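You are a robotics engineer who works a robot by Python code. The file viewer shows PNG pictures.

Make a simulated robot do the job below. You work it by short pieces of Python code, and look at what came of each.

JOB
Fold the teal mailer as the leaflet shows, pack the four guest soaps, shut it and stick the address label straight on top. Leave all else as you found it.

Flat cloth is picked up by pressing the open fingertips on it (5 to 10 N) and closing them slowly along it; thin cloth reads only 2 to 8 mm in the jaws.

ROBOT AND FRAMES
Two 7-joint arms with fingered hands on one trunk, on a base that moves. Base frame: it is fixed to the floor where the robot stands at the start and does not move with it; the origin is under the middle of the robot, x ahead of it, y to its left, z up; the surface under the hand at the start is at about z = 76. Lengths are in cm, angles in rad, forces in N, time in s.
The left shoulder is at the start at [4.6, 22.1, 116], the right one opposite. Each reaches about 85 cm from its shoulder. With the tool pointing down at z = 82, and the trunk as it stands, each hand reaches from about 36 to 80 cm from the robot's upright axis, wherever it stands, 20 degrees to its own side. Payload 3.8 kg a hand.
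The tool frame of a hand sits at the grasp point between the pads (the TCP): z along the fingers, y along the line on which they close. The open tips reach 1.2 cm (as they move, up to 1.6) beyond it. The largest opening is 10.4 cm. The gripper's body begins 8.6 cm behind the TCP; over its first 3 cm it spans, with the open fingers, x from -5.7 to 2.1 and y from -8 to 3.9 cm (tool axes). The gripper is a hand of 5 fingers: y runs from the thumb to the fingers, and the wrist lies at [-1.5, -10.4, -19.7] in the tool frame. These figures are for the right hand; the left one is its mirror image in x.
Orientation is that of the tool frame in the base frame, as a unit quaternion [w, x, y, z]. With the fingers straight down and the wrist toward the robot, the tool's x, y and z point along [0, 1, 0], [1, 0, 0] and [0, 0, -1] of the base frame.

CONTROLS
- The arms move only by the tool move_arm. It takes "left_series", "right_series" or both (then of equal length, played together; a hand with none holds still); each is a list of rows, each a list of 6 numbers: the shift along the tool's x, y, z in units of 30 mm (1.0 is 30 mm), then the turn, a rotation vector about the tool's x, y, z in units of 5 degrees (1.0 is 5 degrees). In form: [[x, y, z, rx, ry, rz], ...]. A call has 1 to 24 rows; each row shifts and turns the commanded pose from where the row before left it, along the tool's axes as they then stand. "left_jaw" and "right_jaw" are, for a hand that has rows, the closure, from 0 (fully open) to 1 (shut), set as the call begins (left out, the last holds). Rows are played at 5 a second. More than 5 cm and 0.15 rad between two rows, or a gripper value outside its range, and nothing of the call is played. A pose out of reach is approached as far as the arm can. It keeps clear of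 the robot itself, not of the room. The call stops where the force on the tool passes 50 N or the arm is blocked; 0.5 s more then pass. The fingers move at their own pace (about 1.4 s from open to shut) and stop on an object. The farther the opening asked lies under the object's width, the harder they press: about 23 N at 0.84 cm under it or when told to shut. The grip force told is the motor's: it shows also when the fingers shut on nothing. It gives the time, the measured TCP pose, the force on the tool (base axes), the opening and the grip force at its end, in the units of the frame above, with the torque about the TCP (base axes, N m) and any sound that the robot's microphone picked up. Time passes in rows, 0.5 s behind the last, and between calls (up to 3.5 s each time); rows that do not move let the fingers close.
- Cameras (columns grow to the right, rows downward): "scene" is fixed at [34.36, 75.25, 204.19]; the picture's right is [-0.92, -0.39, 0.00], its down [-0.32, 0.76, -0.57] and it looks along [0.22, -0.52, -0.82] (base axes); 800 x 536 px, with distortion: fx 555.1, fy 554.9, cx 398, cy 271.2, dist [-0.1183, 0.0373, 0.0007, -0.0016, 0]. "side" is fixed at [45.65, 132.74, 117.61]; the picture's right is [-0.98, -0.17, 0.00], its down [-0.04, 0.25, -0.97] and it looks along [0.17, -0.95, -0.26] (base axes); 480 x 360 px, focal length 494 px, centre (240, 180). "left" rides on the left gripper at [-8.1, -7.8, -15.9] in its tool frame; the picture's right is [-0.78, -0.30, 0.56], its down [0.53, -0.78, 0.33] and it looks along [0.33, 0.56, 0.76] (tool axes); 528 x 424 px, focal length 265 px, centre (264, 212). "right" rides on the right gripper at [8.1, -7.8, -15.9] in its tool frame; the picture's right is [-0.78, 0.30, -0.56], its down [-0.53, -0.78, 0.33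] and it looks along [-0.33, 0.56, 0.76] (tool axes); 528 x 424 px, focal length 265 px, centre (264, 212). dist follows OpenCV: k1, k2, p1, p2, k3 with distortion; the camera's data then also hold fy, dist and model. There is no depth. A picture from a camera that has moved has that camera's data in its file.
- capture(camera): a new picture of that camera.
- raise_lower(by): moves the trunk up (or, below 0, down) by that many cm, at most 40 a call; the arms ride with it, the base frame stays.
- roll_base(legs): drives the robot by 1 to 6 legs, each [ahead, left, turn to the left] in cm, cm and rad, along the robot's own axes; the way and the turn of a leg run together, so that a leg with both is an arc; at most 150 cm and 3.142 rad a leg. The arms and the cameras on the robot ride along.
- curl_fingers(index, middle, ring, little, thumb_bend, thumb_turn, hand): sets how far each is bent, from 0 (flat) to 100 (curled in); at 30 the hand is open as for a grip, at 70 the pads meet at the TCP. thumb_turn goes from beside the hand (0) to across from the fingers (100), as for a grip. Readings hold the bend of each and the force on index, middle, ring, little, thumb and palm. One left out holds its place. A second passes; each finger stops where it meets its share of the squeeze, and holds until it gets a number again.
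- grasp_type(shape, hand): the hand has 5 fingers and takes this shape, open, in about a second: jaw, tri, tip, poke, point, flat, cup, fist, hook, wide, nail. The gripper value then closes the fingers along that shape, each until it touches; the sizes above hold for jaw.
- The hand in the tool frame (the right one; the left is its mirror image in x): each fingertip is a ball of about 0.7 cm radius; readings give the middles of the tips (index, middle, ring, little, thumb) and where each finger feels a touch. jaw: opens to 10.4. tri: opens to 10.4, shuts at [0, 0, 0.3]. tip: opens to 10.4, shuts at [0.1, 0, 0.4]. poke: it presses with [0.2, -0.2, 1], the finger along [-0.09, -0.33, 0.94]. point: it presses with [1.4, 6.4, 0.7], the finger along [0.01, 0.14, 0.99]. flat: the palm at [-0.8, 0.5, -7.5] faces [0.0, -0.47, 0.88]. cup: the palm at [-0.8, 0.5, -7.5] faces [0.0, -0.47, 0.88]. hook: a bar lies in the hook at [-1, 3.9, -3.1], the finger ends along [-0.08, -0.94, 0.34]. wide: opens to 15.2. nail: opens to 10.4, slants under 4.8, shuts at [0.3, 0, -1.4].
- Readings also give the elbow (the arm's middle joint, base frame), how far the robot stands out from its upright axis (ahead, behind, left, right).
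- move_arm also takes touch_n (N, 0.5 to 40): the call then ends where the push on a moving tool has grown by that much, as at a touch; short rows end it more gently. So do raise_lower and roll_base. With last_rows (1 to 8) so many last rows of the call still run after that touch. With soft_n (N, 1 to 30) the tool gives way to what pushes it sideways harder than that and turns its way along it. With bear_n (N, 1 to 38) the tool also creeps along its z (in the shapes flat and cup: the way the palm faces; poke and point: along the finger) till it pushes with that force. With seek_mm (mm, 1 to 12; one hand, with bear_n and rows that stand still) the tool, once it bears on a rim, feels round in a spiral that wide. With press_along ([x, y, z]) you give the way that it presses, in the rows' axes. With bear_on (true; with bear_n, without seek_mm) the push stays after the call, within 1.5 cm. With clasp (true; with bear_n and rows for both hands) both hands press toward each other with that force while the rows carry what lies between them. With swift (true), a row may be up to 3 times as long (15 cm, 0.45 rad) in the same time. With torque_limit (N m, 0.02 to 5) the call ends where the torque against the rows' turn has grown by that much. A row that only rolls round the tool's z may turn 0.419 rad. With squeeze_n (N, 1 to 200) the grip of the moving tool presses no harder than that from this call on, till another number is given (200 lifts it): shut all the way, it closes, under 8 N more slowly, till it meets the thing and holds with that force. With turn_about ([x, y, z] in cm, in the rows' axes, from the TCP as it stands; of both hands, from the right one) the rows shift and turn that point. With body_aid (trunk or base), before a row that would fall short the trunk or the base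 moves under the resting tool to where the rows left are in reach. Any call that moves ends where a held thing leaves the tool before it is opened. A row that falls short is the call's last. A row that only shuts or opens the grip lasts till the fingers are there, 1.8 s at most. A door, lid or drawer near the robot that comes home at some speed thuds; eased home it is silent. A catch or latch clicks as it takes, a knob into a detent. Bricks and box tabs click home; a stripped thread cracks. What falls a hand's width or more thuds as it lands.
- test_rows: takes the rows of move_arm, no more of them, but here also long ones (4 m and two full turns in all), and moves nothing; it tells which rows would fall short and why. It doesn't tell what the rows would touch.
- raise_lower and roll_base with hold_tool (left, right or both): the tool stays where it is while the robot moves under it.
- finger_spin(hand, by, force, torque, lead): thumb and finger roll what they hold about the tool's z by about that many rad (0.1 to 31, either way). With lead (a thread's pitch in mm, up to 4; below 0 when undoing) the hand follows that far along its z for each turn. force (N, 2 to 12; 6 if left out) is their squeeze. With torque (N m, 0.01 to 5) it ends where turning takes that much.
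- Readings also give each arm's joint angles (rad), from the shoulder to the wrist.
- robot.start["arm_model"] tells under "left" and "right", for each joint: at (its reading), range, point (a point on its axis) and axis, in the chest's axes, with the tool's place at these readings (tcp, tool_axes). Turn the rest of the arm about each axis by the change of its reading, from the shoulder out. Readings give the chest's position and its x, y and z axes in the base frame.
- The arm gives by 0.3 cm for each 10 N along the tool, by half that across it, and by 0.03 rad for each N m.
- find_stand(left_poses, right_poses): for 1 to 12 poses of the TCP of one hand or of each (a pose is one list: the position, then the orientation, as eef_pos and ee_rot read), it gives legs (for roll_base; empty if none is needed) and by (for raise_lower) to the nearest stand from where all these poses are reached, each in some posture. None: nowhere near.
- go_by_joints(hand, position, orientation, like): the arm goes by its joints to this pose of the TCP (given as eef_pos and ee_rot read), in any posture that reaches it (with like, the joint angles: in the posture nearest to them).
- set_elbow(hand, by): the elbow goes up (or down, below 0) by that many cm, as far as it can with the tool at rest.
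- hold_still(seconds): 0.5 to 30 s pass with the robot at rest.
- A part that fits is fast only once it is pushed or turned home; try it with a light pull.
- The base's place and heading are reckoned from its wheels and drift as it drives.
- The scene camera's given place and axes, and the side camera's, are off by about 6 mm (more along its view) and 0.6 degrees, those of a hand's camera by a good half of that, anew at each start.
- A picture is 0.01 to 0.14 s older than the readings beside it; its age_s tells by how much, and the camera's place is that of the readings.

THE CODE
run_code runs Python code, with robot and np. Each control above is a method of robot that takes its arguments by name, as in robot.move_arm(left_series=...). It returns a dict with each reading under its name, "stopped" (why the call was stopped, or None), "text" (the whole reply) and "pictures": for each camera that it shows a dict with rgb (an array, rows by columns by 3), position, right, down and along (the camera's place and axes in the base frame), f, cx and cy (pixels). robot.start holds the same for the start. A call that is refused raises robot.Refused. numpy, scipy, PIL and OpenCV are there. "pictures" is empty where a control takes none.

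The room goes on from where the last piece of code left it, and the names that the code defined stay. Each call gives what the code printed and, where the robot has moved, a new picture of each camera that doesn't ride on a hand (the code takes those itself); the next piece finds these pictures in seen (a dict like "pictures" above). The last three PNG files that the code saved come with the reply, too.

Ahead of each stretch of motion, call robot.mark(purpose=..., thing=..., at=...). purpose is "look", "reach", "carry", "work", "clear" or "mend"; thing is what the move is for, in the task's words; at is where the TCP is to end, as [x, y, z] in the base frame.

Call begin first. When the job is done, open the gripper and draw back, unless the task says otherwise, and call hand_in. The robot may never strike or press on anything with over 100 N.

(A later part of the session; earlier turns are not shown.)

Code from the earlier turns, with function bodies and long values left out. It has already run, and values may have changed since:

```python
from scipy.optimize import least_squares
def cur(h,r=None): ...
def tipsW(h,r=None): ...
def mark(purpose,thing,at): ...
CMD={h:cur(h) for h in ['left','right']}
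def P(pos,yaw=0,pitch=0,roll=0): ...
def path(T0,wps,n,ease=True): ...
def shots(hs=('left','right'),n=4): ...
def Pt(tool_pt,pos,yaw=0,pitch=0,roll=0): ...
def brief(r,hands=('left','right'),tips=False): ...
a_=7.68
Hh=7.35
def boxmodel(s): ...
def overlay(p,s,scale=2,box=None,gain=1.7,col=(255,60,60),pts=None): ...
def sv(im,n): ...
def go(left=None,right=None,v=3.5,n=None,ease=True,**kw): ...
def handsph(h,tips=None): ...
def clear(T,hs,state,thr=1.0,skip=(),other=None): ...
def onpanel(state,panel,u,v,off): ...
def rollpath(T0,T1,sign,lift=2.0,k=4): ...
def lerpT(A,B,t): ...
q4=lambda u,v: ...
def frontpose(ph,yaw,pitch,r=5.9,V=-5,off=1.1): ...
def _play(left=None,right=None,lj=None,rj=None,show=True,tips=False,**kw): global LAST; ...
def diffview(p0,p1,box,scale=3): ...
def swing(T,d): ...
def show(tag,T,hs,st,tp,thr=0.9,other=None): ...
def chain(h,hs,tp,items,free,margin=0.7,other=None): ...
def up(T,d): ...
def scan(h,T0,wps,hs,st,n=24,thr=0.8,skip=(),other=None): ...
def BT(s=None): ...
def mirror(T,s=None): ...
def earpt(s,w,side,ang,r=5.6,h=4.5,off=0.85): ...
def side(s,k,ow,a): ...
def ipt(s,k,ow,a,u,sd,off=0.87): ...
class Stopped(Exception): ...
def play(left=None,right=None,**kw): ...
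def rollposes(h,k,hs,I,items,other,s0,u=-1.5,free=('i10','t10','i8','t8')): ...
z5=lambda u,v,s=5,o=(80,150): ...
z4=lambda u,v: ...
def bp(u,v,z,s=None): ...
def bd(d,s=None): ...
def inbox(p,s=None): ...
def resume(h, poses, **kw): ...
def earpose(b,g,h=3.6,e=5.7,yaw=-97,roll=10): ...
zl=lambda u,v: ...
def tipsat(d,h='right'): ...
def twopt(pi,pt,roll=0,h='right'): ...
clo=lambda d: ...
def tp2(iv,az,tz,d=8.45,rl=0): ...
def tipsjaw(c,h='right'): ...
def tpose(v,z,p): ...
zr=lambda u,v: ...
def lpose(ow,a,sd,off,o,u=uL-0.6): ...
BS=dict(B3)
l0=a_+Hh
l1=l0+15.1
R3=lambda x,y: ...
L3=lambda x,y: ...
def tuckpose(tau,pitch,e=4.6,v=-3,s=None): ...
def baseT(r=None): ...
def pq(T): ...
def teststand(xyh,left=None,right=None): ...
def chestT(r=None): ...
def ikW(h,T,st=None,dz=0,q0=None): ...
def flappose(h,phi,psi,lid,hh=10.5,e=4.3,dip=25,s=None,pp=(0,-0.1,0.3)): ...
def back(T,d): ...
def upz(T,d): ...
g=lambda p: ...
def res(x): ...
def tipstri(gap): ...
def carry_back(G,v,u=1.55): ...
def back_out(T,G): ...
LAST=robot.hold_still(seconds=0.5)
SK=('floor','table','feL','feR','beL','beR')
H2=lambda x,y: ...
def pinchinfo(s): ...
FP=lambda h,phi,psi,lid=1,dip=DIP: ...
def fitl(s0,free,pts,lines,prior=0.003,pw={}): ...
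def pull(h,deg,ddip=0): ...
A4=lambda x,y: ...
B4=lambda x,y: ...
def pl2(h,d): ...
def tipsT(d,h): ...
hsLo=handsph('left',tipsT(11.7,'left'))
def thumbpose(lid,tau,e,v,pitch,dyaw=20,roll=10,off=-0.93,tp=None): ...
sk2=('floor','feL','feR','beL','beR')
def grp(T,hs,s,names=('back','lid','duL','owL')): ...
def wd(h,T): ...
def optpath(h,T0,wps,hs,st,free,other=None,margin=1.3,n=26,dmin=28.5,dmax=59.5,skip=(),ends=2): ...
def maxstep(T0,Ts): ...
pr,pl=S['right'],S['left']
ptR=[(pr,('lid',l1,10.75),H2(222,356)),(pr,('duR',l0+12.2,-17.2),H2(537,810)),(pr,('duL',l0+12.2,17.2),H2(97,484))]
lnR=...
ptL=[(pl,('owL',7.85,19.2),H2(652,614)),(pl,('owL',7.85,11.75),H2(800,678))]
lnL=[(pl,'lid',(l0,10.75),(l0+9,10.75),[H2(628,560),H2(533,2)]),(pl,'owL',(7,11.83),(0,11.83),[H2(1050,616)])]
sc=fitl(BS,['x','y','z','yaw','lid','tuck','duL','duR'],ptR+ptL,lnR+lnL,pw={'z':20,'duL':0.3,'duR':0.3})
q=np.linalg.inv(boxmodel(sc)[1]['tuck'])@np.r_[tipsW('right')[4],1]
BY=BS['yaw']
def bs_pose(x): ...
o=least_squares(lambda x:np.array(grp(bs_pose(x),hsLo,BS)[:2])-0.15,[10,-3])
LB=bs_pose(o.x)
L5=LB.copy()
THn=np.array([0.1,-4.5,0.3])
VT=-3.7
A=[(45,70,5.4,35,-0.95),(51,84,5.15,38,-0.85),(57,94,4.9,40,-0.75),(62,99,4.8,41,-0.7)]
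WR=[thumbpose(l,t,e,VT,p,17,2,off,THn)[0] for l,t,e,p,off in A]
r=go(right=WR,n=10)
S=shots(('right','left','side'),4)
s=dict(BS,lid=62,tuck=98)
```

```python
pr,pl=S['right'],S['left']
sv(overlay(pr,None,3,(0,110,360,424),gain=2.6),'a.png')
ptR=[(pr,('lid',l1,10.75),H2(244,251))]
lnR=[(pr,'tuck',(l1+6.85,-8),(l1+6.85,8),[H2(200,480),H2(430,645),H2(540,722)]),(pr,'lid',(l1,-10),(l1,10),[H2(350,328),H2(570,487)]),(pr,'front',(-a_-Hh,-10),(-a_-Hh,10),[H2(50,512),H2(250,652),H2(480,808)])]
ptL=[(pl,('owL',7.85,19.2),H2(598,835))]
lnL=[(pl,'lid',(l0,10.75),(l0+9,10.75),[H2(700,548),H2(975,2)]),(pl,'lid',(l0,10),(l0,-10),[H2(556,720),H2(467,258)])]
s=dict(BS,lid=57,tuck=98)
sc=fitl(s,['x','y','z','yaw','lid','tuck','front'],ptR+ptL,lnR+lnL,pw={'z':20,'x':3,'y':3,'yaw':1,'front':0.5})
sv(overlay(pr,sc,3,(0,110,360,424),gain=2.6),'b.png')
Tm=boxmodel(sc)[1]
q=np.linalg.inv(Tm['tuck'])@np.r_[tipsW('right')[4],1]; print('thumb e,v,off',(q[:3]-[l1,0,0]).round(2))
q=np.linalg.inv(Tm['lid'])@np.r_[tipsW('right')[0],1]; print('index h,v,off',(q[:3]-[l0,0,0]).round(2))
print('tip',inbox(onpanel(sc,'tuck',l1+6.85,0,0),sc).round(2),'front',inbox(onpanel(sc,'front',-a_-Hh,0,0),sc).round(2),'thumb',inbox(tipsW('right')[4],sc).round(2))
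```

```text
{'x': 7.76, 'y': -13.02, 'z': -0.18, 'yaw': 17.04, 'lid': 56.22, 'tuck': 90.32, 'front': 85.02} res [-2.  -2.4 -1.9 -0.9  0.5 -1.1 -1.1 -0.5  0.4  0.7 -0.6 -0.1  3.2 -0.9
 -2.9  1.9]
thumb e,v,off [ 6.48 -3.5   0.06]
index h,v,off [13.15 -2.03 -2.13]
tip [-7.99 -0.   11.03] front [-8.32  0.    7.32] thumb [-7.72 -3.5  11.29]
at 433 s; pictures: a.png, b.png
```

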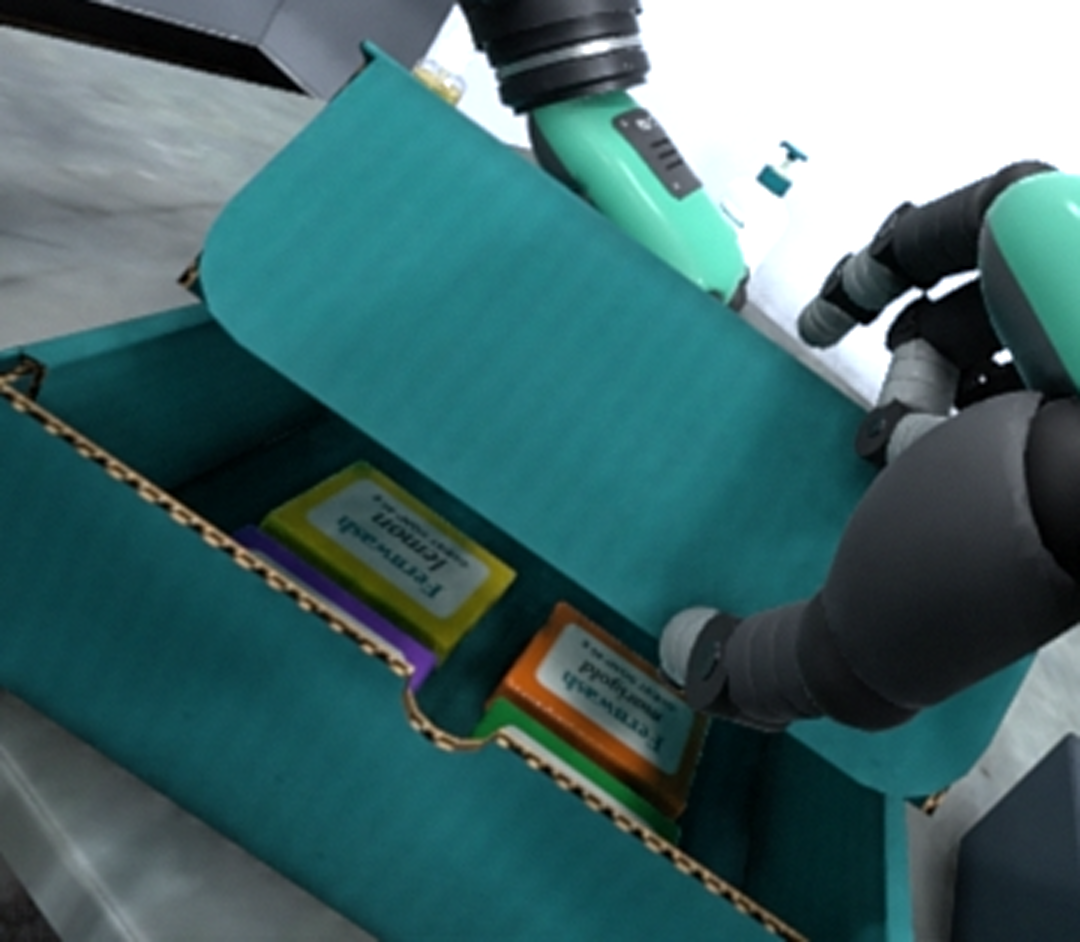

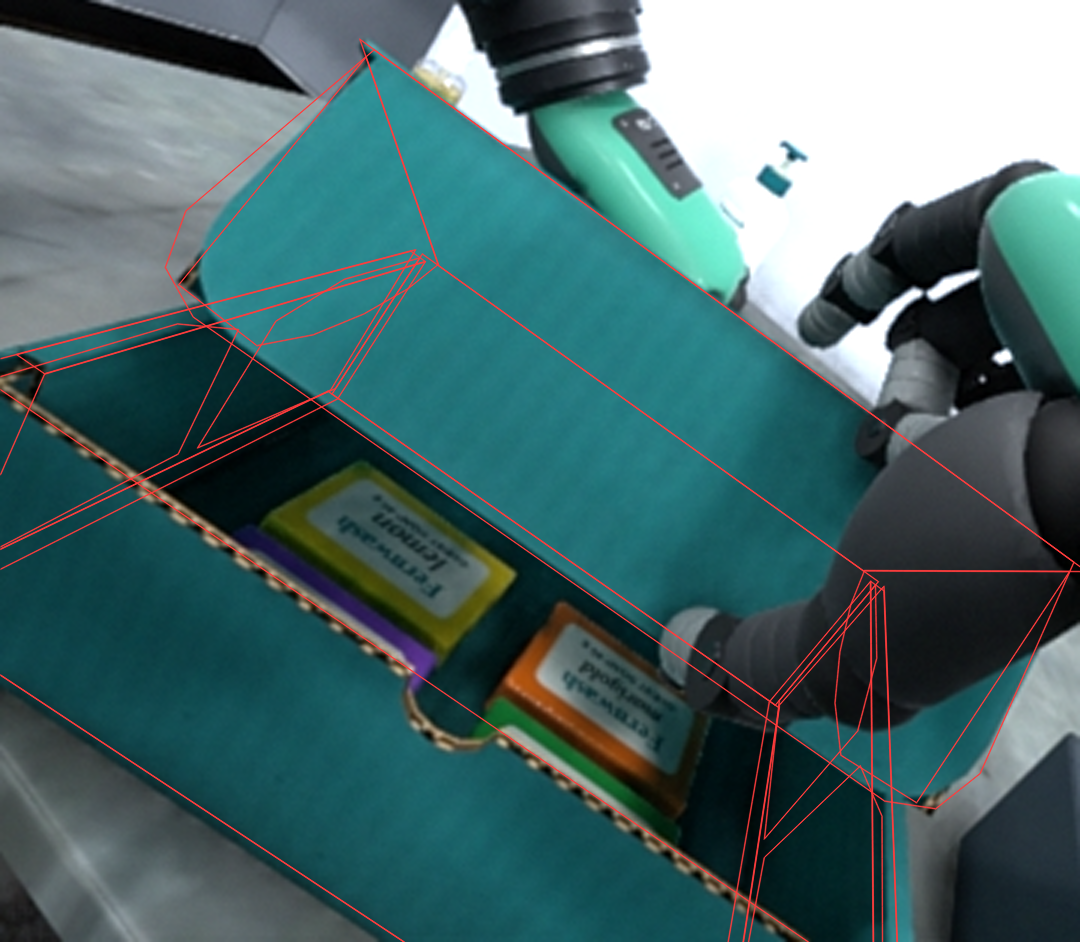

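```python
print(LAST['right_bend'])
b0=LAST['right_bend'][0]
mark('work','lid of the teal mailer',cur('right')[:3,3])
LAST=robot.curl_fingers(index=float(b0+16),hand='right'); brief(LAST,tips=True); print(LAST['right_bend'])
S=shots(('right','left','side'),4); s=dict(sc,lid=60,tuck=98)
sv(overlay(S['right'],s,3,(0,110,360,424),gain=2.4),'a.png'); sv(overlay(S['left'],s,2,gain=1.6),'b.png'); sv(overlay(S['side'],None,8,(210,100,340,240),gain=2.6),'c.png')
```

```text
[42.0, 93.0, 95.0, 96.0, 42.0, 99.0]
t 434.1 stopped: 
  left W [16.49 -7.88  4.55] ypr [-74.1  12.4   9. ] F [1.5 0.8 0.4] gap 9.0 tip ff [1.1, 0.0, 0.1, 0.0, 0.1, 0.0] elb [-21.   4.  25.]
    tipsW [[17.68, -12.62, 5.05], [16.26, -6.58, 9.33], [17.53, -5.67, 10.17], [18.57, -5.16, 11.02], [15.15, -2.37, 3.2]] 
    tool [[-0.07, 4.88, 0.54], [0.88, -0.28, -4.87], [2.46, -0.67, -5.57], [3.72, -0.73, -6.26], [0.0, -5.83, 0.12]]
     left_mean force [1.09, -0.35, 0.41]
     left_touch [[-0.97, 4.5, -2.12], None, None, None, None]
  right W [  4.54 -16.93  14.47] ypr [33.3 40.9  2.1] F [0.5 0.7 1.6] gap 5.84 fingers ff [2.2, 0.0, 0.0, 0.0, 2.2, 0.0] elb [-10. -62.  20.]
    tipsW [[6.22, -15.16, 16.01], [2.21, -19.63, 17.8], [2.56, -21.46, 18.09], [2.71, -22.69, 18.54], [1.56, -18.44, 11.18]] 
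    tool [[0.6, 2.79, 0.41], [-0.86, -0.39, -4.79], [-2.57, -0.7, -5.52], [-3.67, -0.79, -6.25], [0.25, -4.67, 0.32]]
     right_mean force [-1.78, 0.18, 1.73]
     right_touch [[0.66, 2.15, 0.64], None, None, None, [0.1, -4.23, 0.9]]
[54.0, 93.0, 95.0, 96.0, 42.0, 99.0]
at 436 s; pictures: scene, side, a.png, b.png, c.png
```

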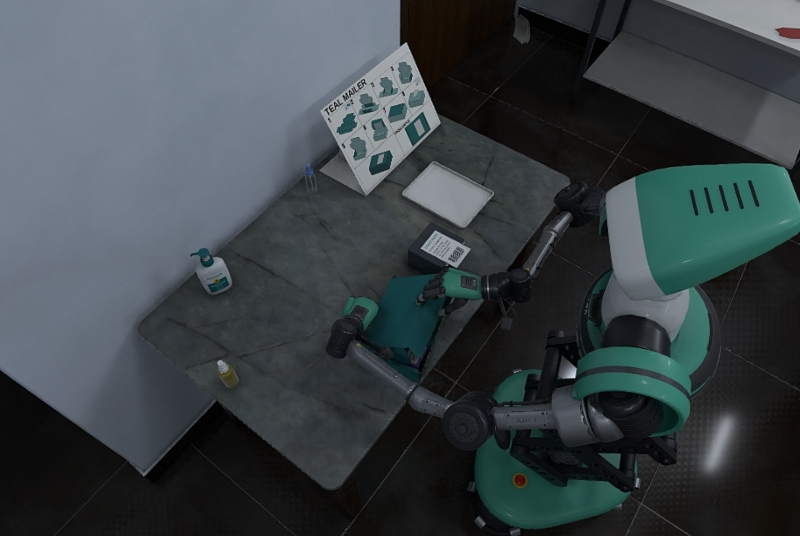

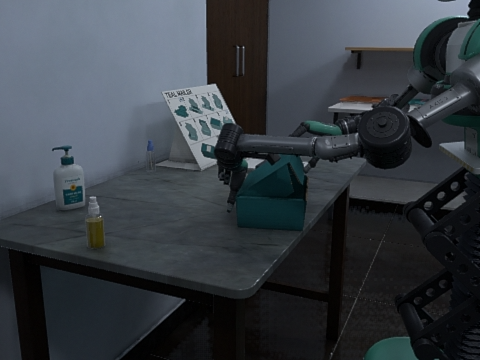

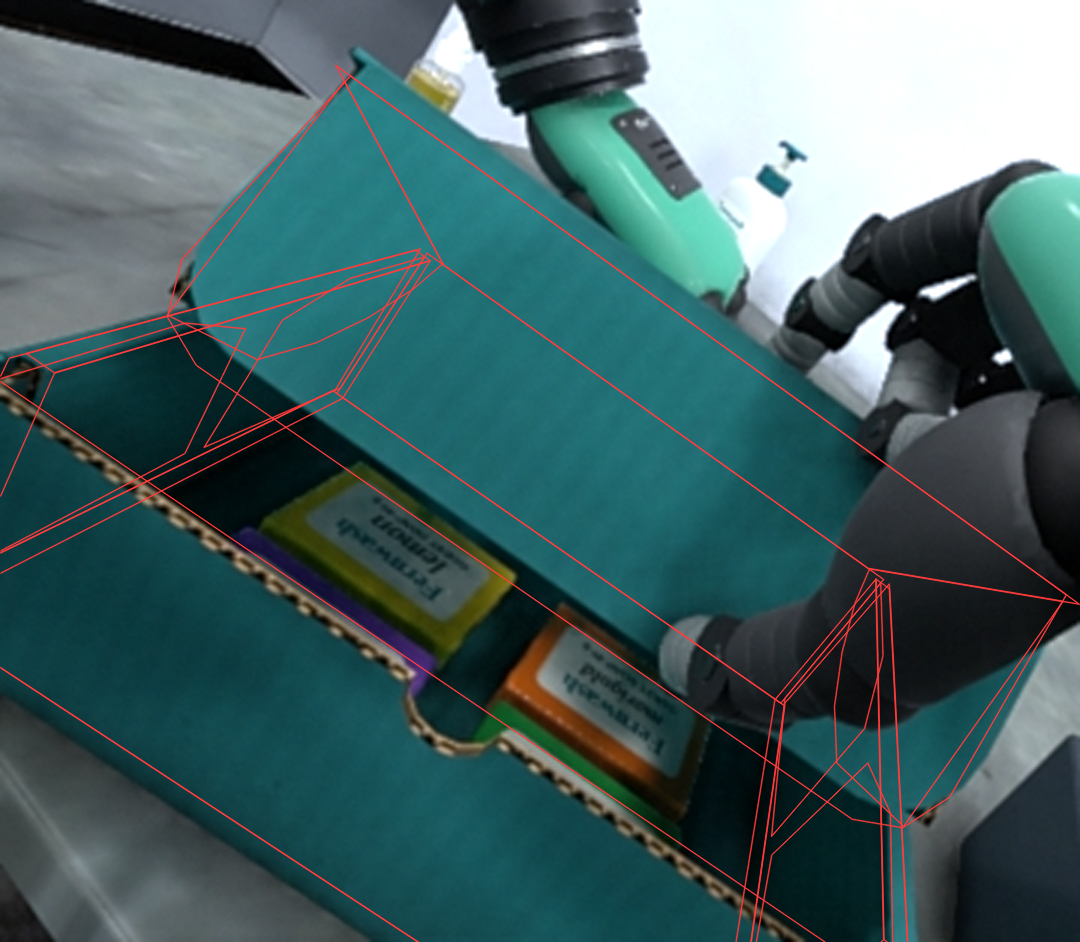

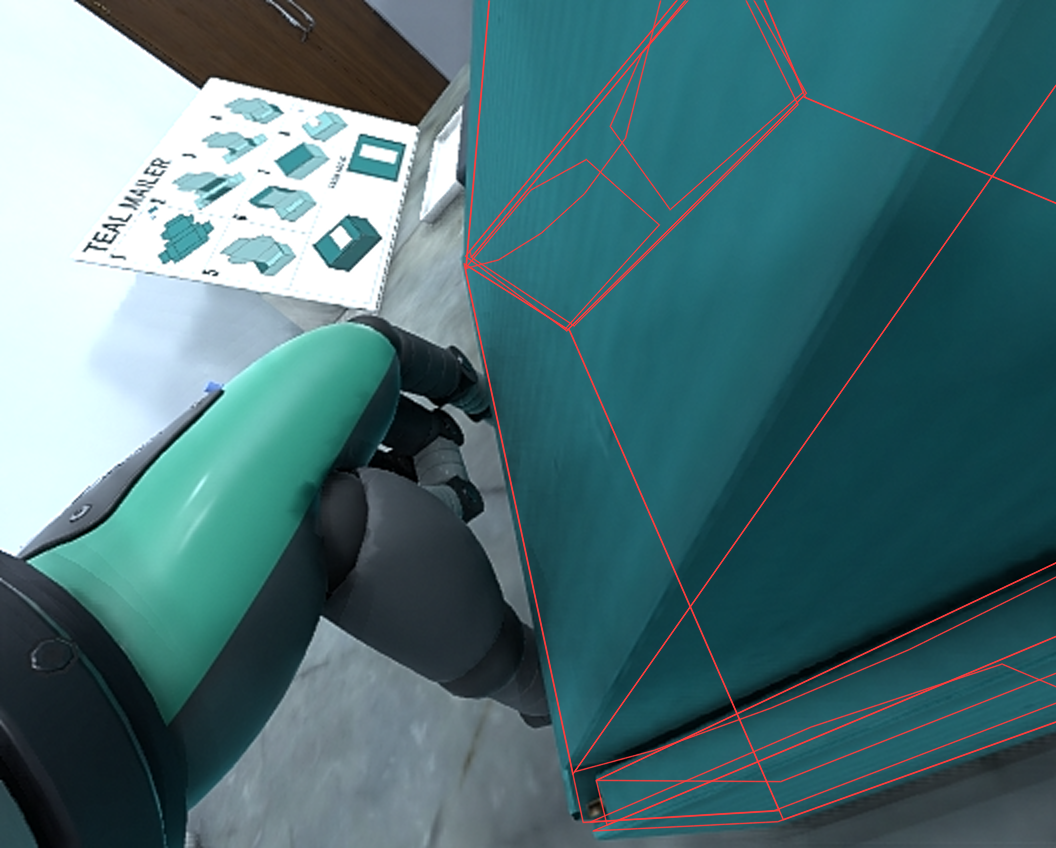

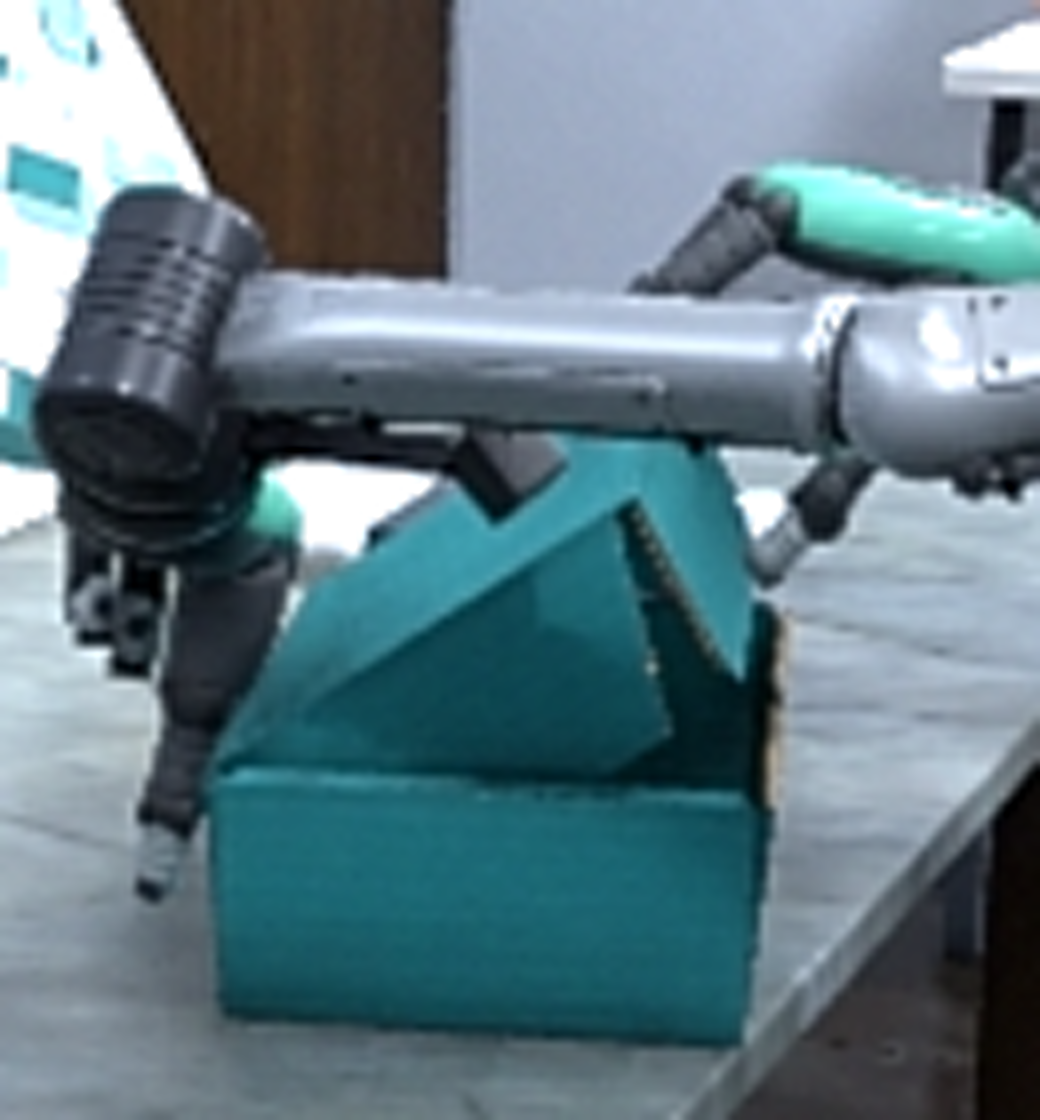

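```python
from scipy.optimize import brentq
BS.update({k:sc[k] for k in ('x','y','yaw')}); BS['z']=-0.1; BS['lid']=57.7; BS['tuck']=98; BY=BS['yaw']
def rel(p,s,panel):
    q=(np.linalg.inv(boxmodel(s)[1][panel])@np.r_[p,1])[:3]; return (q-[l1 if panel=='tuck' else l0,0,0]).round(2)
print('thumb',rel(tipsW('right')[4],BS,'tuck'),'index',rel(tipsW('right')[0],BS,'lid'))
IX=np.array([0.6,2.3,0.42]); THn=np.array([0.25,-4.67,0.32])
tp=np.array(LAST['right_fingertips'],float); tp[0]=IX; hsP=handsph('right',tp)
def two(lid,tau,e,dyaw,offt=-0.75,offi=-0.72,v=-3.5):
    s=dict(BS,lid=lid,tuck=tau); pt=onpanel(s,'tuck',l1+e,v,offt)
    f=lambda p:(np.linalg.inv(boxmodel(s)[1]['lid'])@Pt(THn,pt,BY+dyaw,p,2)@np.r_[IX,1])[2]-offi
    p=brentq(f,-10,70); return Pt(THn,pt,BY+dyaw,p,2),s,p
ST_=[(60.5,98,5.7,15),(63.5,99,5.3,13),(66.5,99,5.0,11),(69.5,98.5,4.8,10),(71,98,4.7,10)]
WR=[]
for a in ST_:
    T,s,p=two(*a); WR.append(T)
    print(a,round(p,1),'thumb',inbox((T@np.r_[THn,1])[:3],BS).round(2),'idx',rel((T@np.r_[IX,1])[:3],s,'lid'),'tip',inbox(onpanel(s,'tuck',l1+6.85,0,0),BS).round(2),clear(T,hsP,s,1.2,skip=SK))
```

```text
thumb [ 6.07 -3.37 -0.67] index [13.35 -1.6  -0.98]
(60.5, 98, 5.7, 15) 38.8 thumb [-7.61 -3.5  10.73] idx [12.99 -1.88 -0.72] tip [-7.42  0.    9.37] {'lid': 'i10 -0.1', 'tuck': 't10 -0.2'}
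(63.5, 99, 5.3, 13) 32.9 thumb [-7.53 -3.5  10.23] idx [11.94 -1.96 -0.72] tip [-7.39  0.    8.51] {'lid': 'i10 -0.1', 'tuck': 't10 -0.2'}
(66.5, 99, 5.0, 11) 30.6 thumb [-7.57 -3.5   9.69] idx [11.39 -2.12 -0.72] tip [-7.43 -0.    7.7 ] {'lid': 'i10 -0.1', 'tuck': 't10 -0.2'}
(69.5, 98.5, 4.8, 10) 30.5 thumb [-7.66 -3.5   9.08] idx [11.14 -2.22 -0.72] tip [-7.49  0.    6.9 ] {'front': 't10 1.0', 'lid': 'i10 -0.1', 'tuck': 't10 -0.2'}
(71, 98, 4.7, 10) 30.6 thumb [-7.71 -3.5   8.77] idx [11.06 -2.22 -0.72] tip [-7.53  0.    6.5 ] {'front': 't10 0.7', 'lid': 'i10 -0.1', 'tuck': 't10 -0.2'}
at 436 s; pictures: none, as the robot has not moved
```

```python
CMD['right']=cur('right')
mark('work','lid of the teal mailer',WR[-1][:3,3])
try: r=play(right=[lerpT(CMD['right'],WR[0],0.4)]+WR,squeeze_n=25)
except Stopped as e: print('STOP',e)
brief(LAST,tips=True); print(LAST['right_bend'])
S=shots(('right','left','side'),4); s=dict(BS,lid=71,tuck=98)
sv(overlay(S['right'],s,3,(0,110,360,424),gain=2.4),'a.png'); sv(overlay(S['left'],s,2,gain=1.6),'b.png'); sv(overlay(S['side'],None,8,(210,100,340,240),gain=2.6),'c.png')
```

```text
t 437.6 stopped: 
  right W [  4.76 -17.28  11.51] ypr [27.2 30.8  2.3] F [-3.4  0.4  3.8] gap 5.69 fingers ff [3.7, 0.1, 0.1, 0.0, 2.4, 0.0] elb [ -9. -60.  19.]
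     right_touch [[0.65, 1.96, 0.71], None, None, None, [-0.02, -4.39, 0.84]]
t 437.6 stopped: 
  left W [16.46 -7.89  4.56] ypr [-74.1  12.4   9. ] F [2.2 1.3 0. ] gap 8.78 tip ff [1.7, 0.0, 0.1, 0.1, 0.0, 0.1] elb [-21.   4.  25.]
    tipsW [[17.59, -12.72, 5.2], [16.23, -6.59, 9.34], [17.5, -5.67, 10.18], [18.54, -5.16, 11.03], [15.12, -2.38, 3.21]] 
    tool [[-0.13, 4.98, 0.41], [0.88, -0.28, -4.87], [2.46, -0.67, -5.57], [3.72, -0.73, -6.26], [0.0, -5.83, 0.12]]
     left_touch [[-0.95, 4.69, -2.0], None, None, None, None]
  right W [  4.76 -17.28  11.51] ypr [27.2 30.8  2.3] F [-3.4  0.4  3.8] gap 5.69 fingers ff [3.7, 0.1, 0.1, 0.0, 2.4, 0.0] elb [ -9. -60.  19.]
    tipsW [[6.4, -15.65, 12.35], [2.74, -19.46, 15.39], [2.96, -21.29, 15.78], [3.07, -22.49, 16.32], [1.11, -18.9, 8.82]] 
    tool [[0.73, 2.31, 0.43], [-0.86, -0.39, -4.79], [-2.57, -0.7, -5.52], [-3.67, -0.79, -6.25], [0.12, -4.8, 0.27]]
     right_touch [[0.65, 1.96, 0.71], None, None, None, [-0.02, -4.39, 0.84]]
[57.0, 93.0, 95.0, 96.0, 41.0, 98.0]
at 439 s; pictures: scene, side, a.png, b.png, c.png
```

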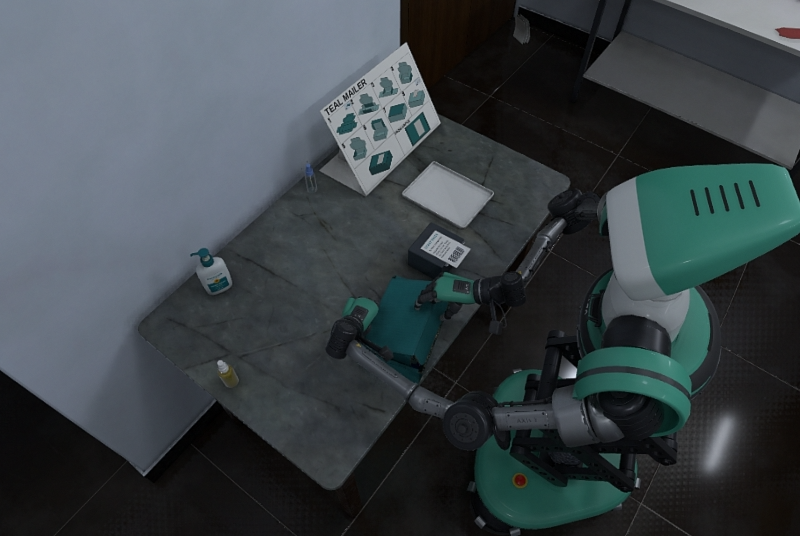

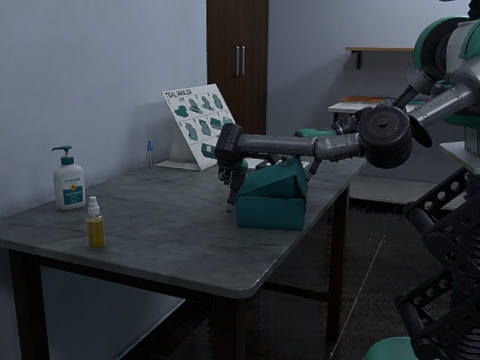

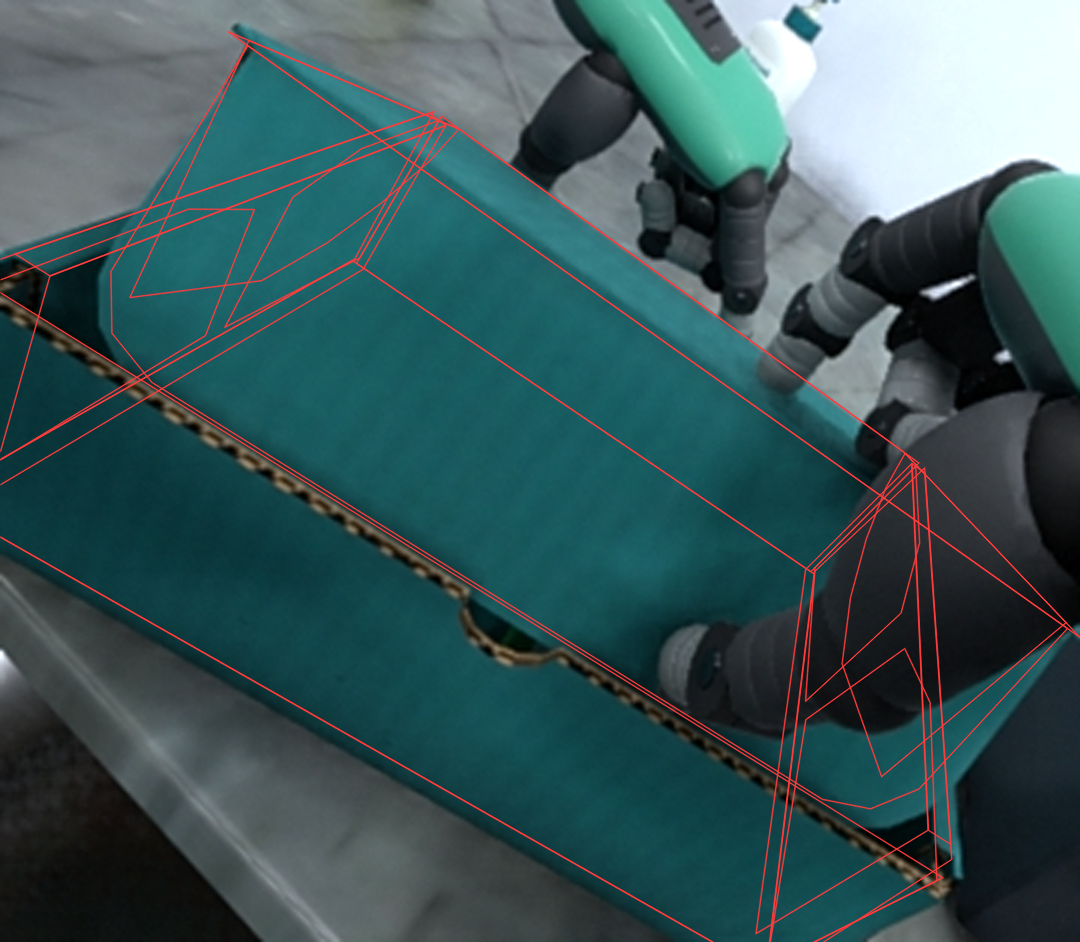

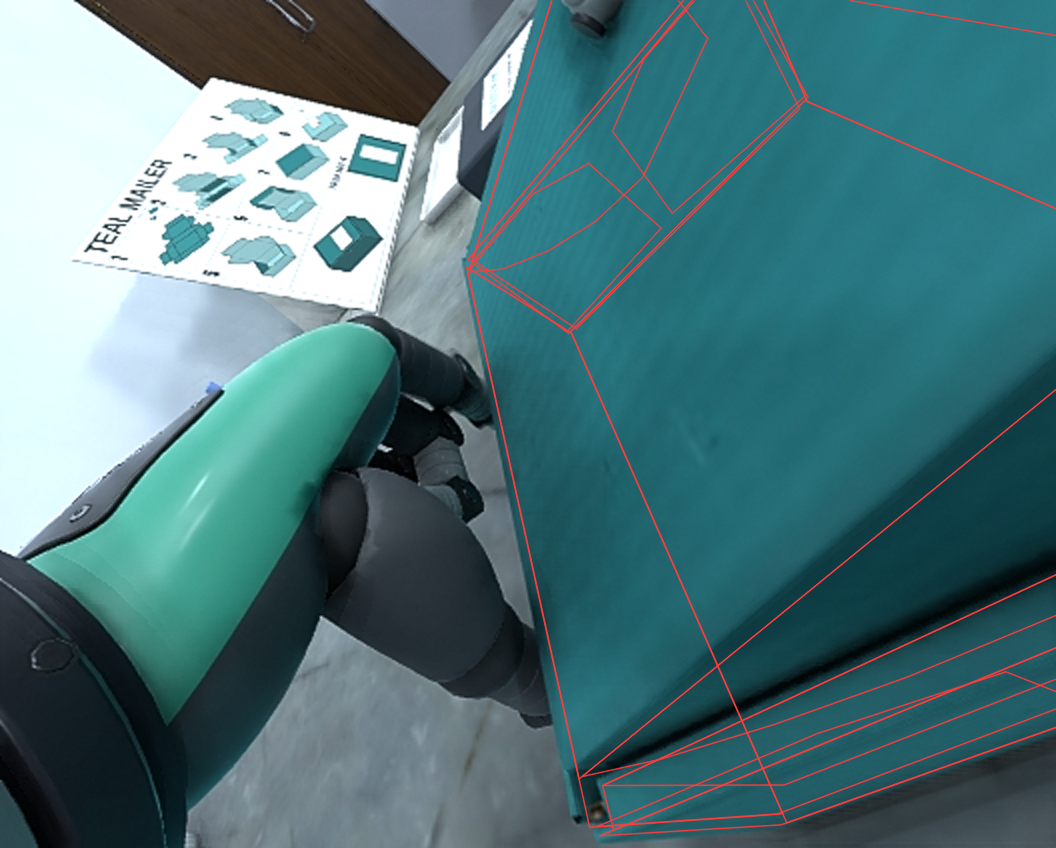

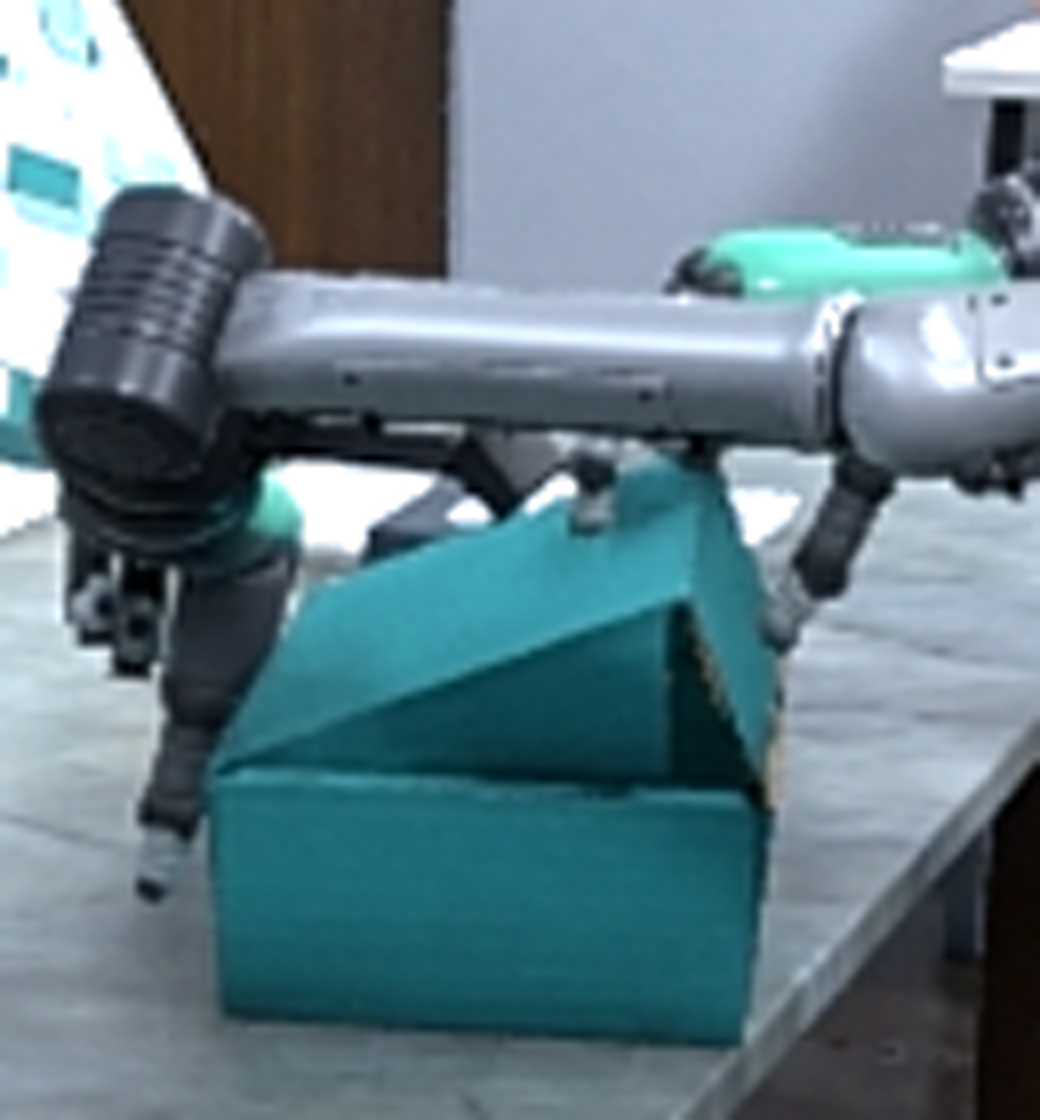

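```python
IX=np.array([0.7,2.3,0.43]); THn=np.array([0.12,-4.75,0.27])
def idxpose(lid,h,zt,dyaw=10,v=-2.2,offi=-0.7):
    s=dict(BS,lid=lid); pi_=onpanel(s,'lid',l0+h,v,offi)
    p=brentq(lambda p:inbox((Pt(IX,pi_,BY+dyaw,p,2)@np.r_[THn,1])[:3],BS)[2]-zt,-30,60); return Pt(IX,pi_,BY+dyaw,p,2),p
WR=[]
for a in ((73.5,10.6,8.75),(77,10.2,8.8),(82,10.2,8.9),(87,10.4,9.0),(91.5,10.5,9.0),(93.5,10.5,9.0)):
    T,p=idxpose(*a); WR.append(T); print(a,round(p,1),inbox((T@np.r_[THn,1])[:3],BS).round(2),round(wd('right',T),1))
mark('work','lid of the teal mailer',WR[-1][:3,3])
try: r=play(right=path(CMD['right'],WR,9))
except Stopped as e: print('STOP',e)
brief(LAST,tips=True); print(LAST['right_bend'])
S=shots(('right','left','side'),4); s=dict(BS,lid=93,tuck=84)
sv(overlay(S['right'],s,2,gain=2),'a.png'); sv(overlay(S['left'],s,2,gain=1.6),'b.png'); sv(overlay(S['side'],None,8,(210,100,340,240),gain=2.6),'c.png')
```

```text
(73.5, 10.6, 8.75) 25.3 [-7.84 -3.79  8.75] 33.8
(77, 10.2, 8.8) 18.6 [-7.98 -3.87  8.8 ] 34.5
(82, 10.2, 8.9) 10.7 [-8.47 -3.94  8.9 ] 35.6
(87, 10.4, 9.0) 3.0 [-8.95 -3.99  9.  ] 37.0
(91.5, 10.5, 9.0) -3.6 [-9.14 -4.01  9.  ] 38.7
(93.5, 10.5, 9.0) -6.6 [-9.13 -4.02  9.  ] 39.6
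   (right off plan by 1.89)
t 440.9 stopped: stopped in row 6 (right hand): the held thing left the tool; the commanded pose is now the measured one
  right W [  5.2  -17.36  10.51] ypr [27.1 16.4  1.7] F [ 0.7 -0.7  0.5] gap 5.11 fingers ff [0.0, 0.0, 0.0, 0.1, 0.1, 0.0] elb [ -9. -58.  20.]
STOP stopped in row 6 (right hand): the held thing left the tool; the commanded pose is now the measured one
t 440.9 stopped: stopped in row 6 (right hand): the held thing left the tool; the commanded pose is now the measured one
  left W [16.49 -7.95  4.56] ypr [-74.1  12.4   8.9] F [ 0.4  1.1 -1.1] gap 8.78 tip ff [0.8, 0.0, 0.0, 0.0, 0.0, 0.0] elb [-21.   4.  25.]
    tipsW [[17.76, -12.78, 5.24], [16.27, -6.64, 9.34], [17.53, -5.73, 10.17], [18.58, -5.22, 11.02], [15.14, -2.43, 3.21]] 
    tool [[0.01, 5.03, 0.4], [0.88, -0.28, -4.87], [2.46, -0.67, -5.57], [3.72, -0.73, -6.26], [0.0, -5.83, 0.12]]
     left_touch [[-0.96, 4.74, -2.03], None, None, None, None]
  right W [  5.2  -17.36  10.51] ypr [27.1 16.4  1.7] F [ 0.7 -0.7  0.5] gap 5.11 fingers ff [0.0, 0.0, 0.0, 0.1, 0.1, 0.0] elb [ -9. -58.  20.]
    tipsW [[6.89, -15.77, 10.9], [4.12, -19.03, 14.97], [4.45, -20.79, 15.53], [4.7, -21.92, 16.17], [1.38, -19.11, 8.98]] 
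    tool [[0.66, 2.24, 0.27], [-0.86, -0.39, -4.79], [-2.57, -0.7, -5.52], [-3.67, -0.79, -6.25], [0.13, -4.46, 0.29]]
[59.0, 93.0, 95.0, 96.0, 43.0, 99.0]
at 443 s; pictures: scene, side, a.png, b.png, c.png
```

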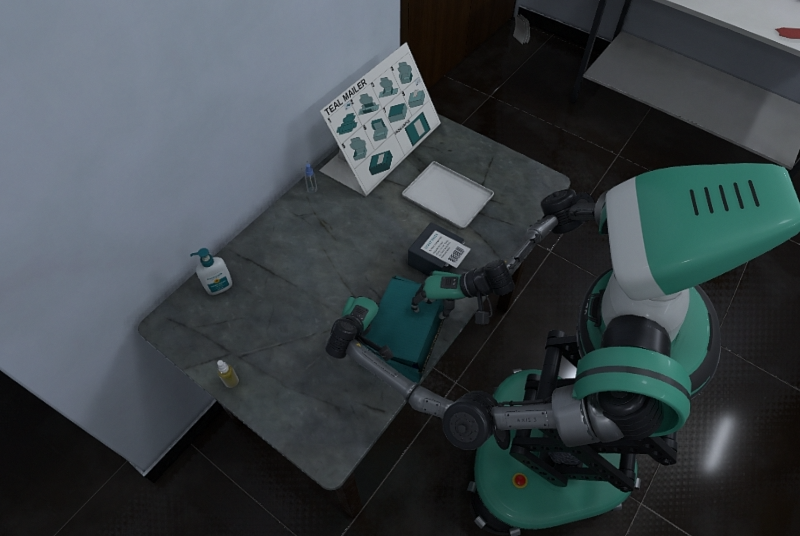

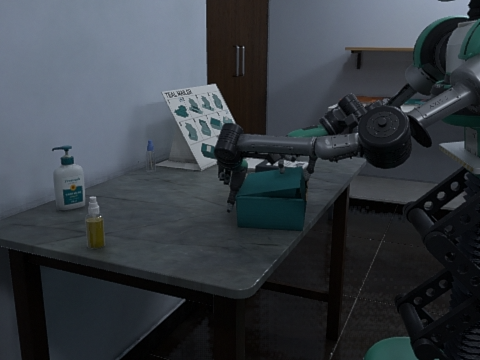

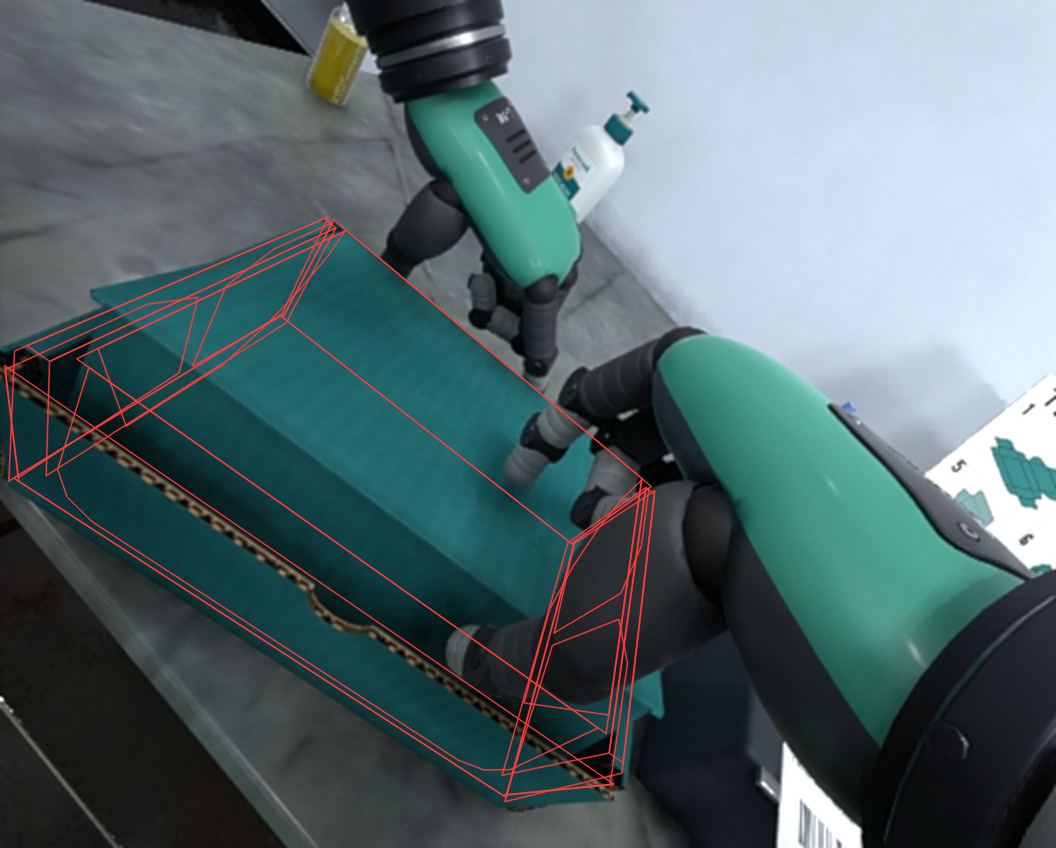

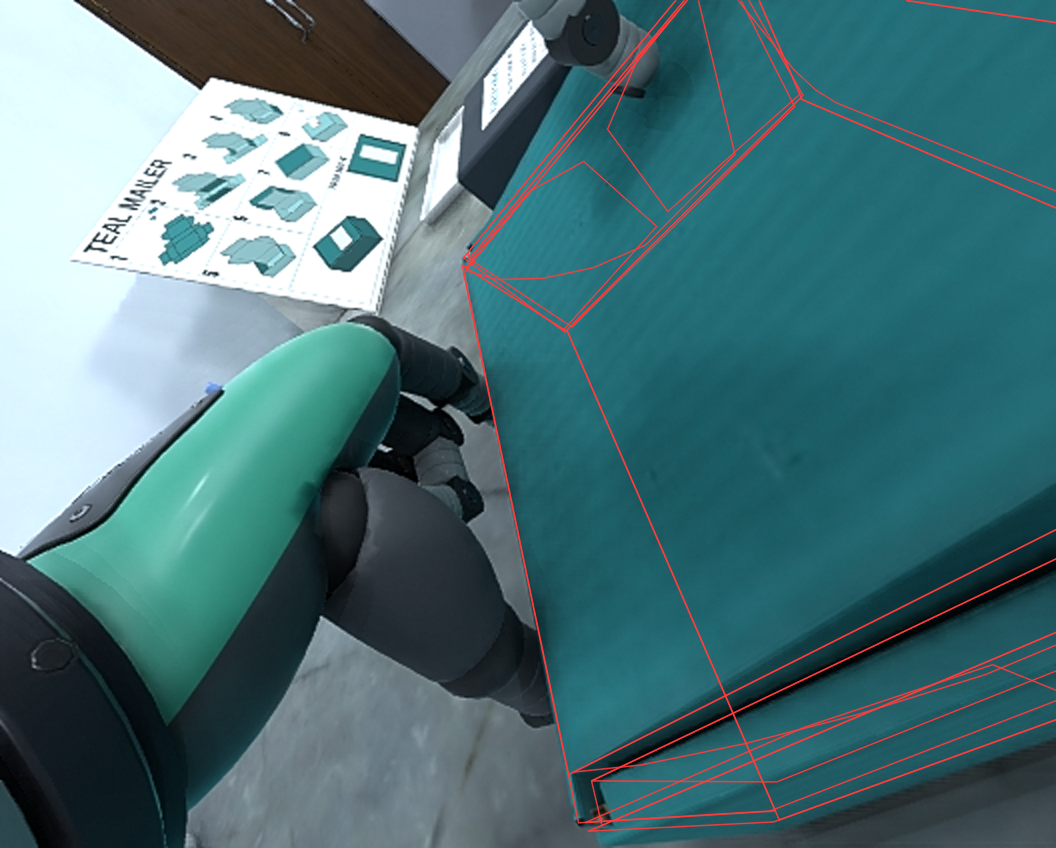

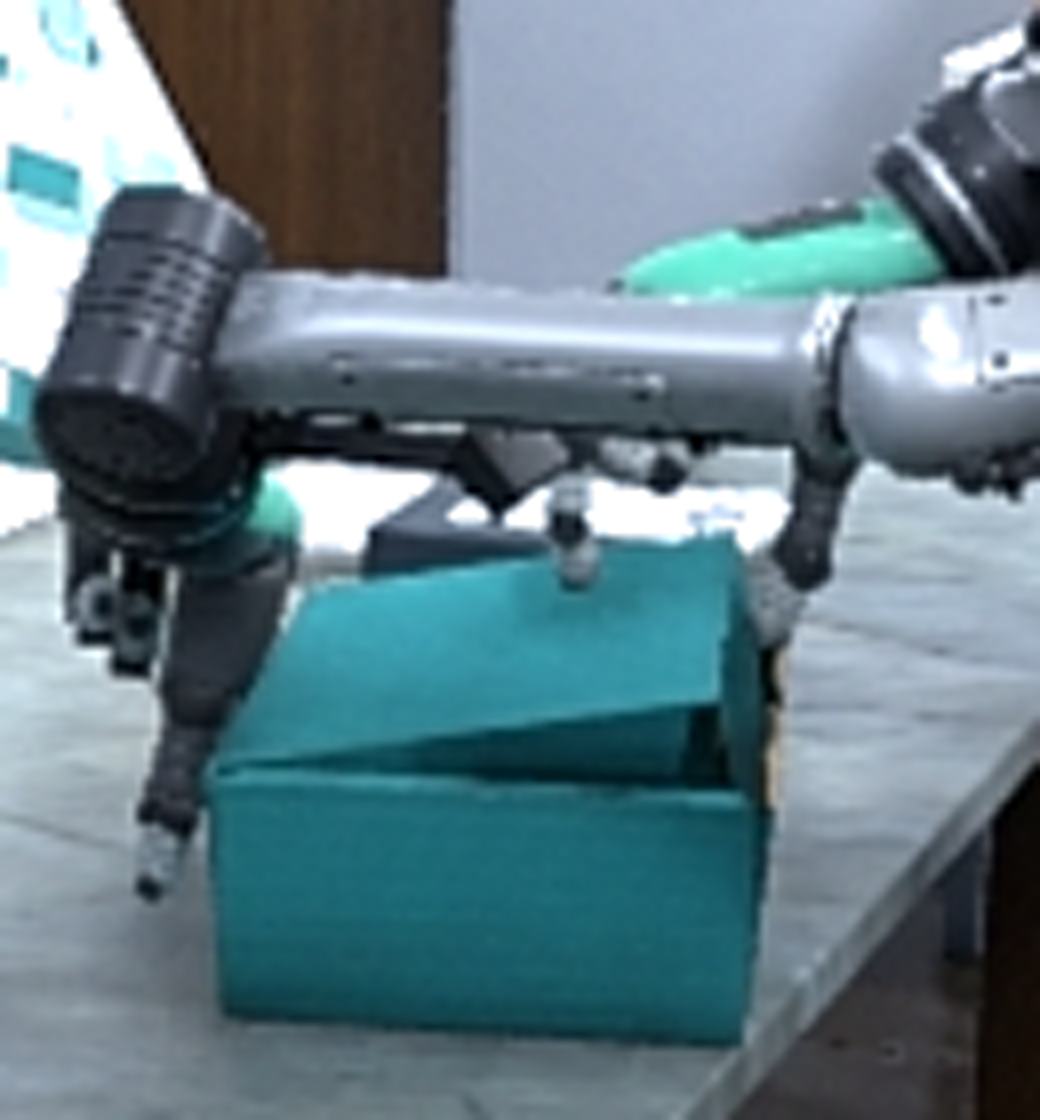

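```python
CMD['right']=cur('right')
WR=[idxpose(*a)[0] for a in ((83,10.2,9.0),(88,10.4,9.1),(93,10.5,9.1),(97.5,10.5,8.9))]
r=play(right=path(CMD['right'],WR,10,False),touch_n=8); brief(r,tips=True)
S=shots(('right','left','side'),4); s=dict(BS,lid=94.5,tuck=84)
sv(overlay(S['right'],None,2,gain=2),'a.png'); sv(overlay(S['left'],None,2,gain=1.6),'b.png'); sv(overlay(S['side'],None,8,(210,100,340,240),gain=2.6),'c.png')
print(inbox(tipsW('right')[0],BS))
```

```text
(right off plan by 0.46)
t 447.4 stopped: stopped in row 10 (right hand): the force on the tool changed by as much as was asked; the commanded pose now 
  right W [  4.48 -17.45   8.69] ypr [27.1 -9.4  2.5] F [ 0.7 -0.8  2.9] gap 4.96 fingers ff [2.4, 0.1, 0.0, 0.0, 0.1, 0.1] elb [ -6. -54.  21.]
     right_touch [[0.15, 2.27, 1.07], None, None, None, None]
t 447.4 stopped: stopped in row 10 (right hand): the force on the tool changed by as much as was asked; the commanded pose now 
  left W [16.51 -7.94  4.55] ypr [-74.1  12.4   8.9] F [ 1.   0.2 -0.7] gap 8.85 tip ff [0.5, 0.0, 0.0, 0.0, 0.0, 0.0] elb [-21.   4.  25.]
    tipsW [[17.71, -12.49, 5.06], [16.28, -6.63, 9.33], [17.55, -5.72, 10.16], [18.59, -5.21, 11.01], [15.16, -2.43, 3.2]] 
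    tool [[-0.01, 4.71, 0.5], [0.88, -0.28, -4.87], [2.46, -0.67, -5.57], [3.72, -0.73, -6.26], [0.0, -5.83, 0.12]]
     left_touch [[-1.18, 4.45, -2.14], None, None, None, None]
  right W [  4.48 -17.45   8.69] ypr [27.1 -9.4  2.5] F [ 0.7 -0.8  2.9] gap 4.96 fingers ff [2.4, 0.1, 0.0, 0.0, 0.1, 0.1] elb [ -6. -54.  21.]
    tipsW [[5.96, -15.96, 8.04], [5.32, -18.22, 13.44], [5.94, -19.85, 14.13], [6.48, -20.84, 14.82], [0.6, -19.3, 9.06]] 
    tool [[0.62, 2.08, 0.34], [-0.86, -0.39, -4.79], [-2.57, -0.7, -5.52], [-3.67, -0.79, -6.25], [0.13, -4.3, 0.34]]
     right_touch [[0.15, 2.27, 1.07], None, None, None, None]
[-2.585148   -2.28729915  7.99329564]
at 449 s; pictures: scene, side, a.png, b.png, c.png
```

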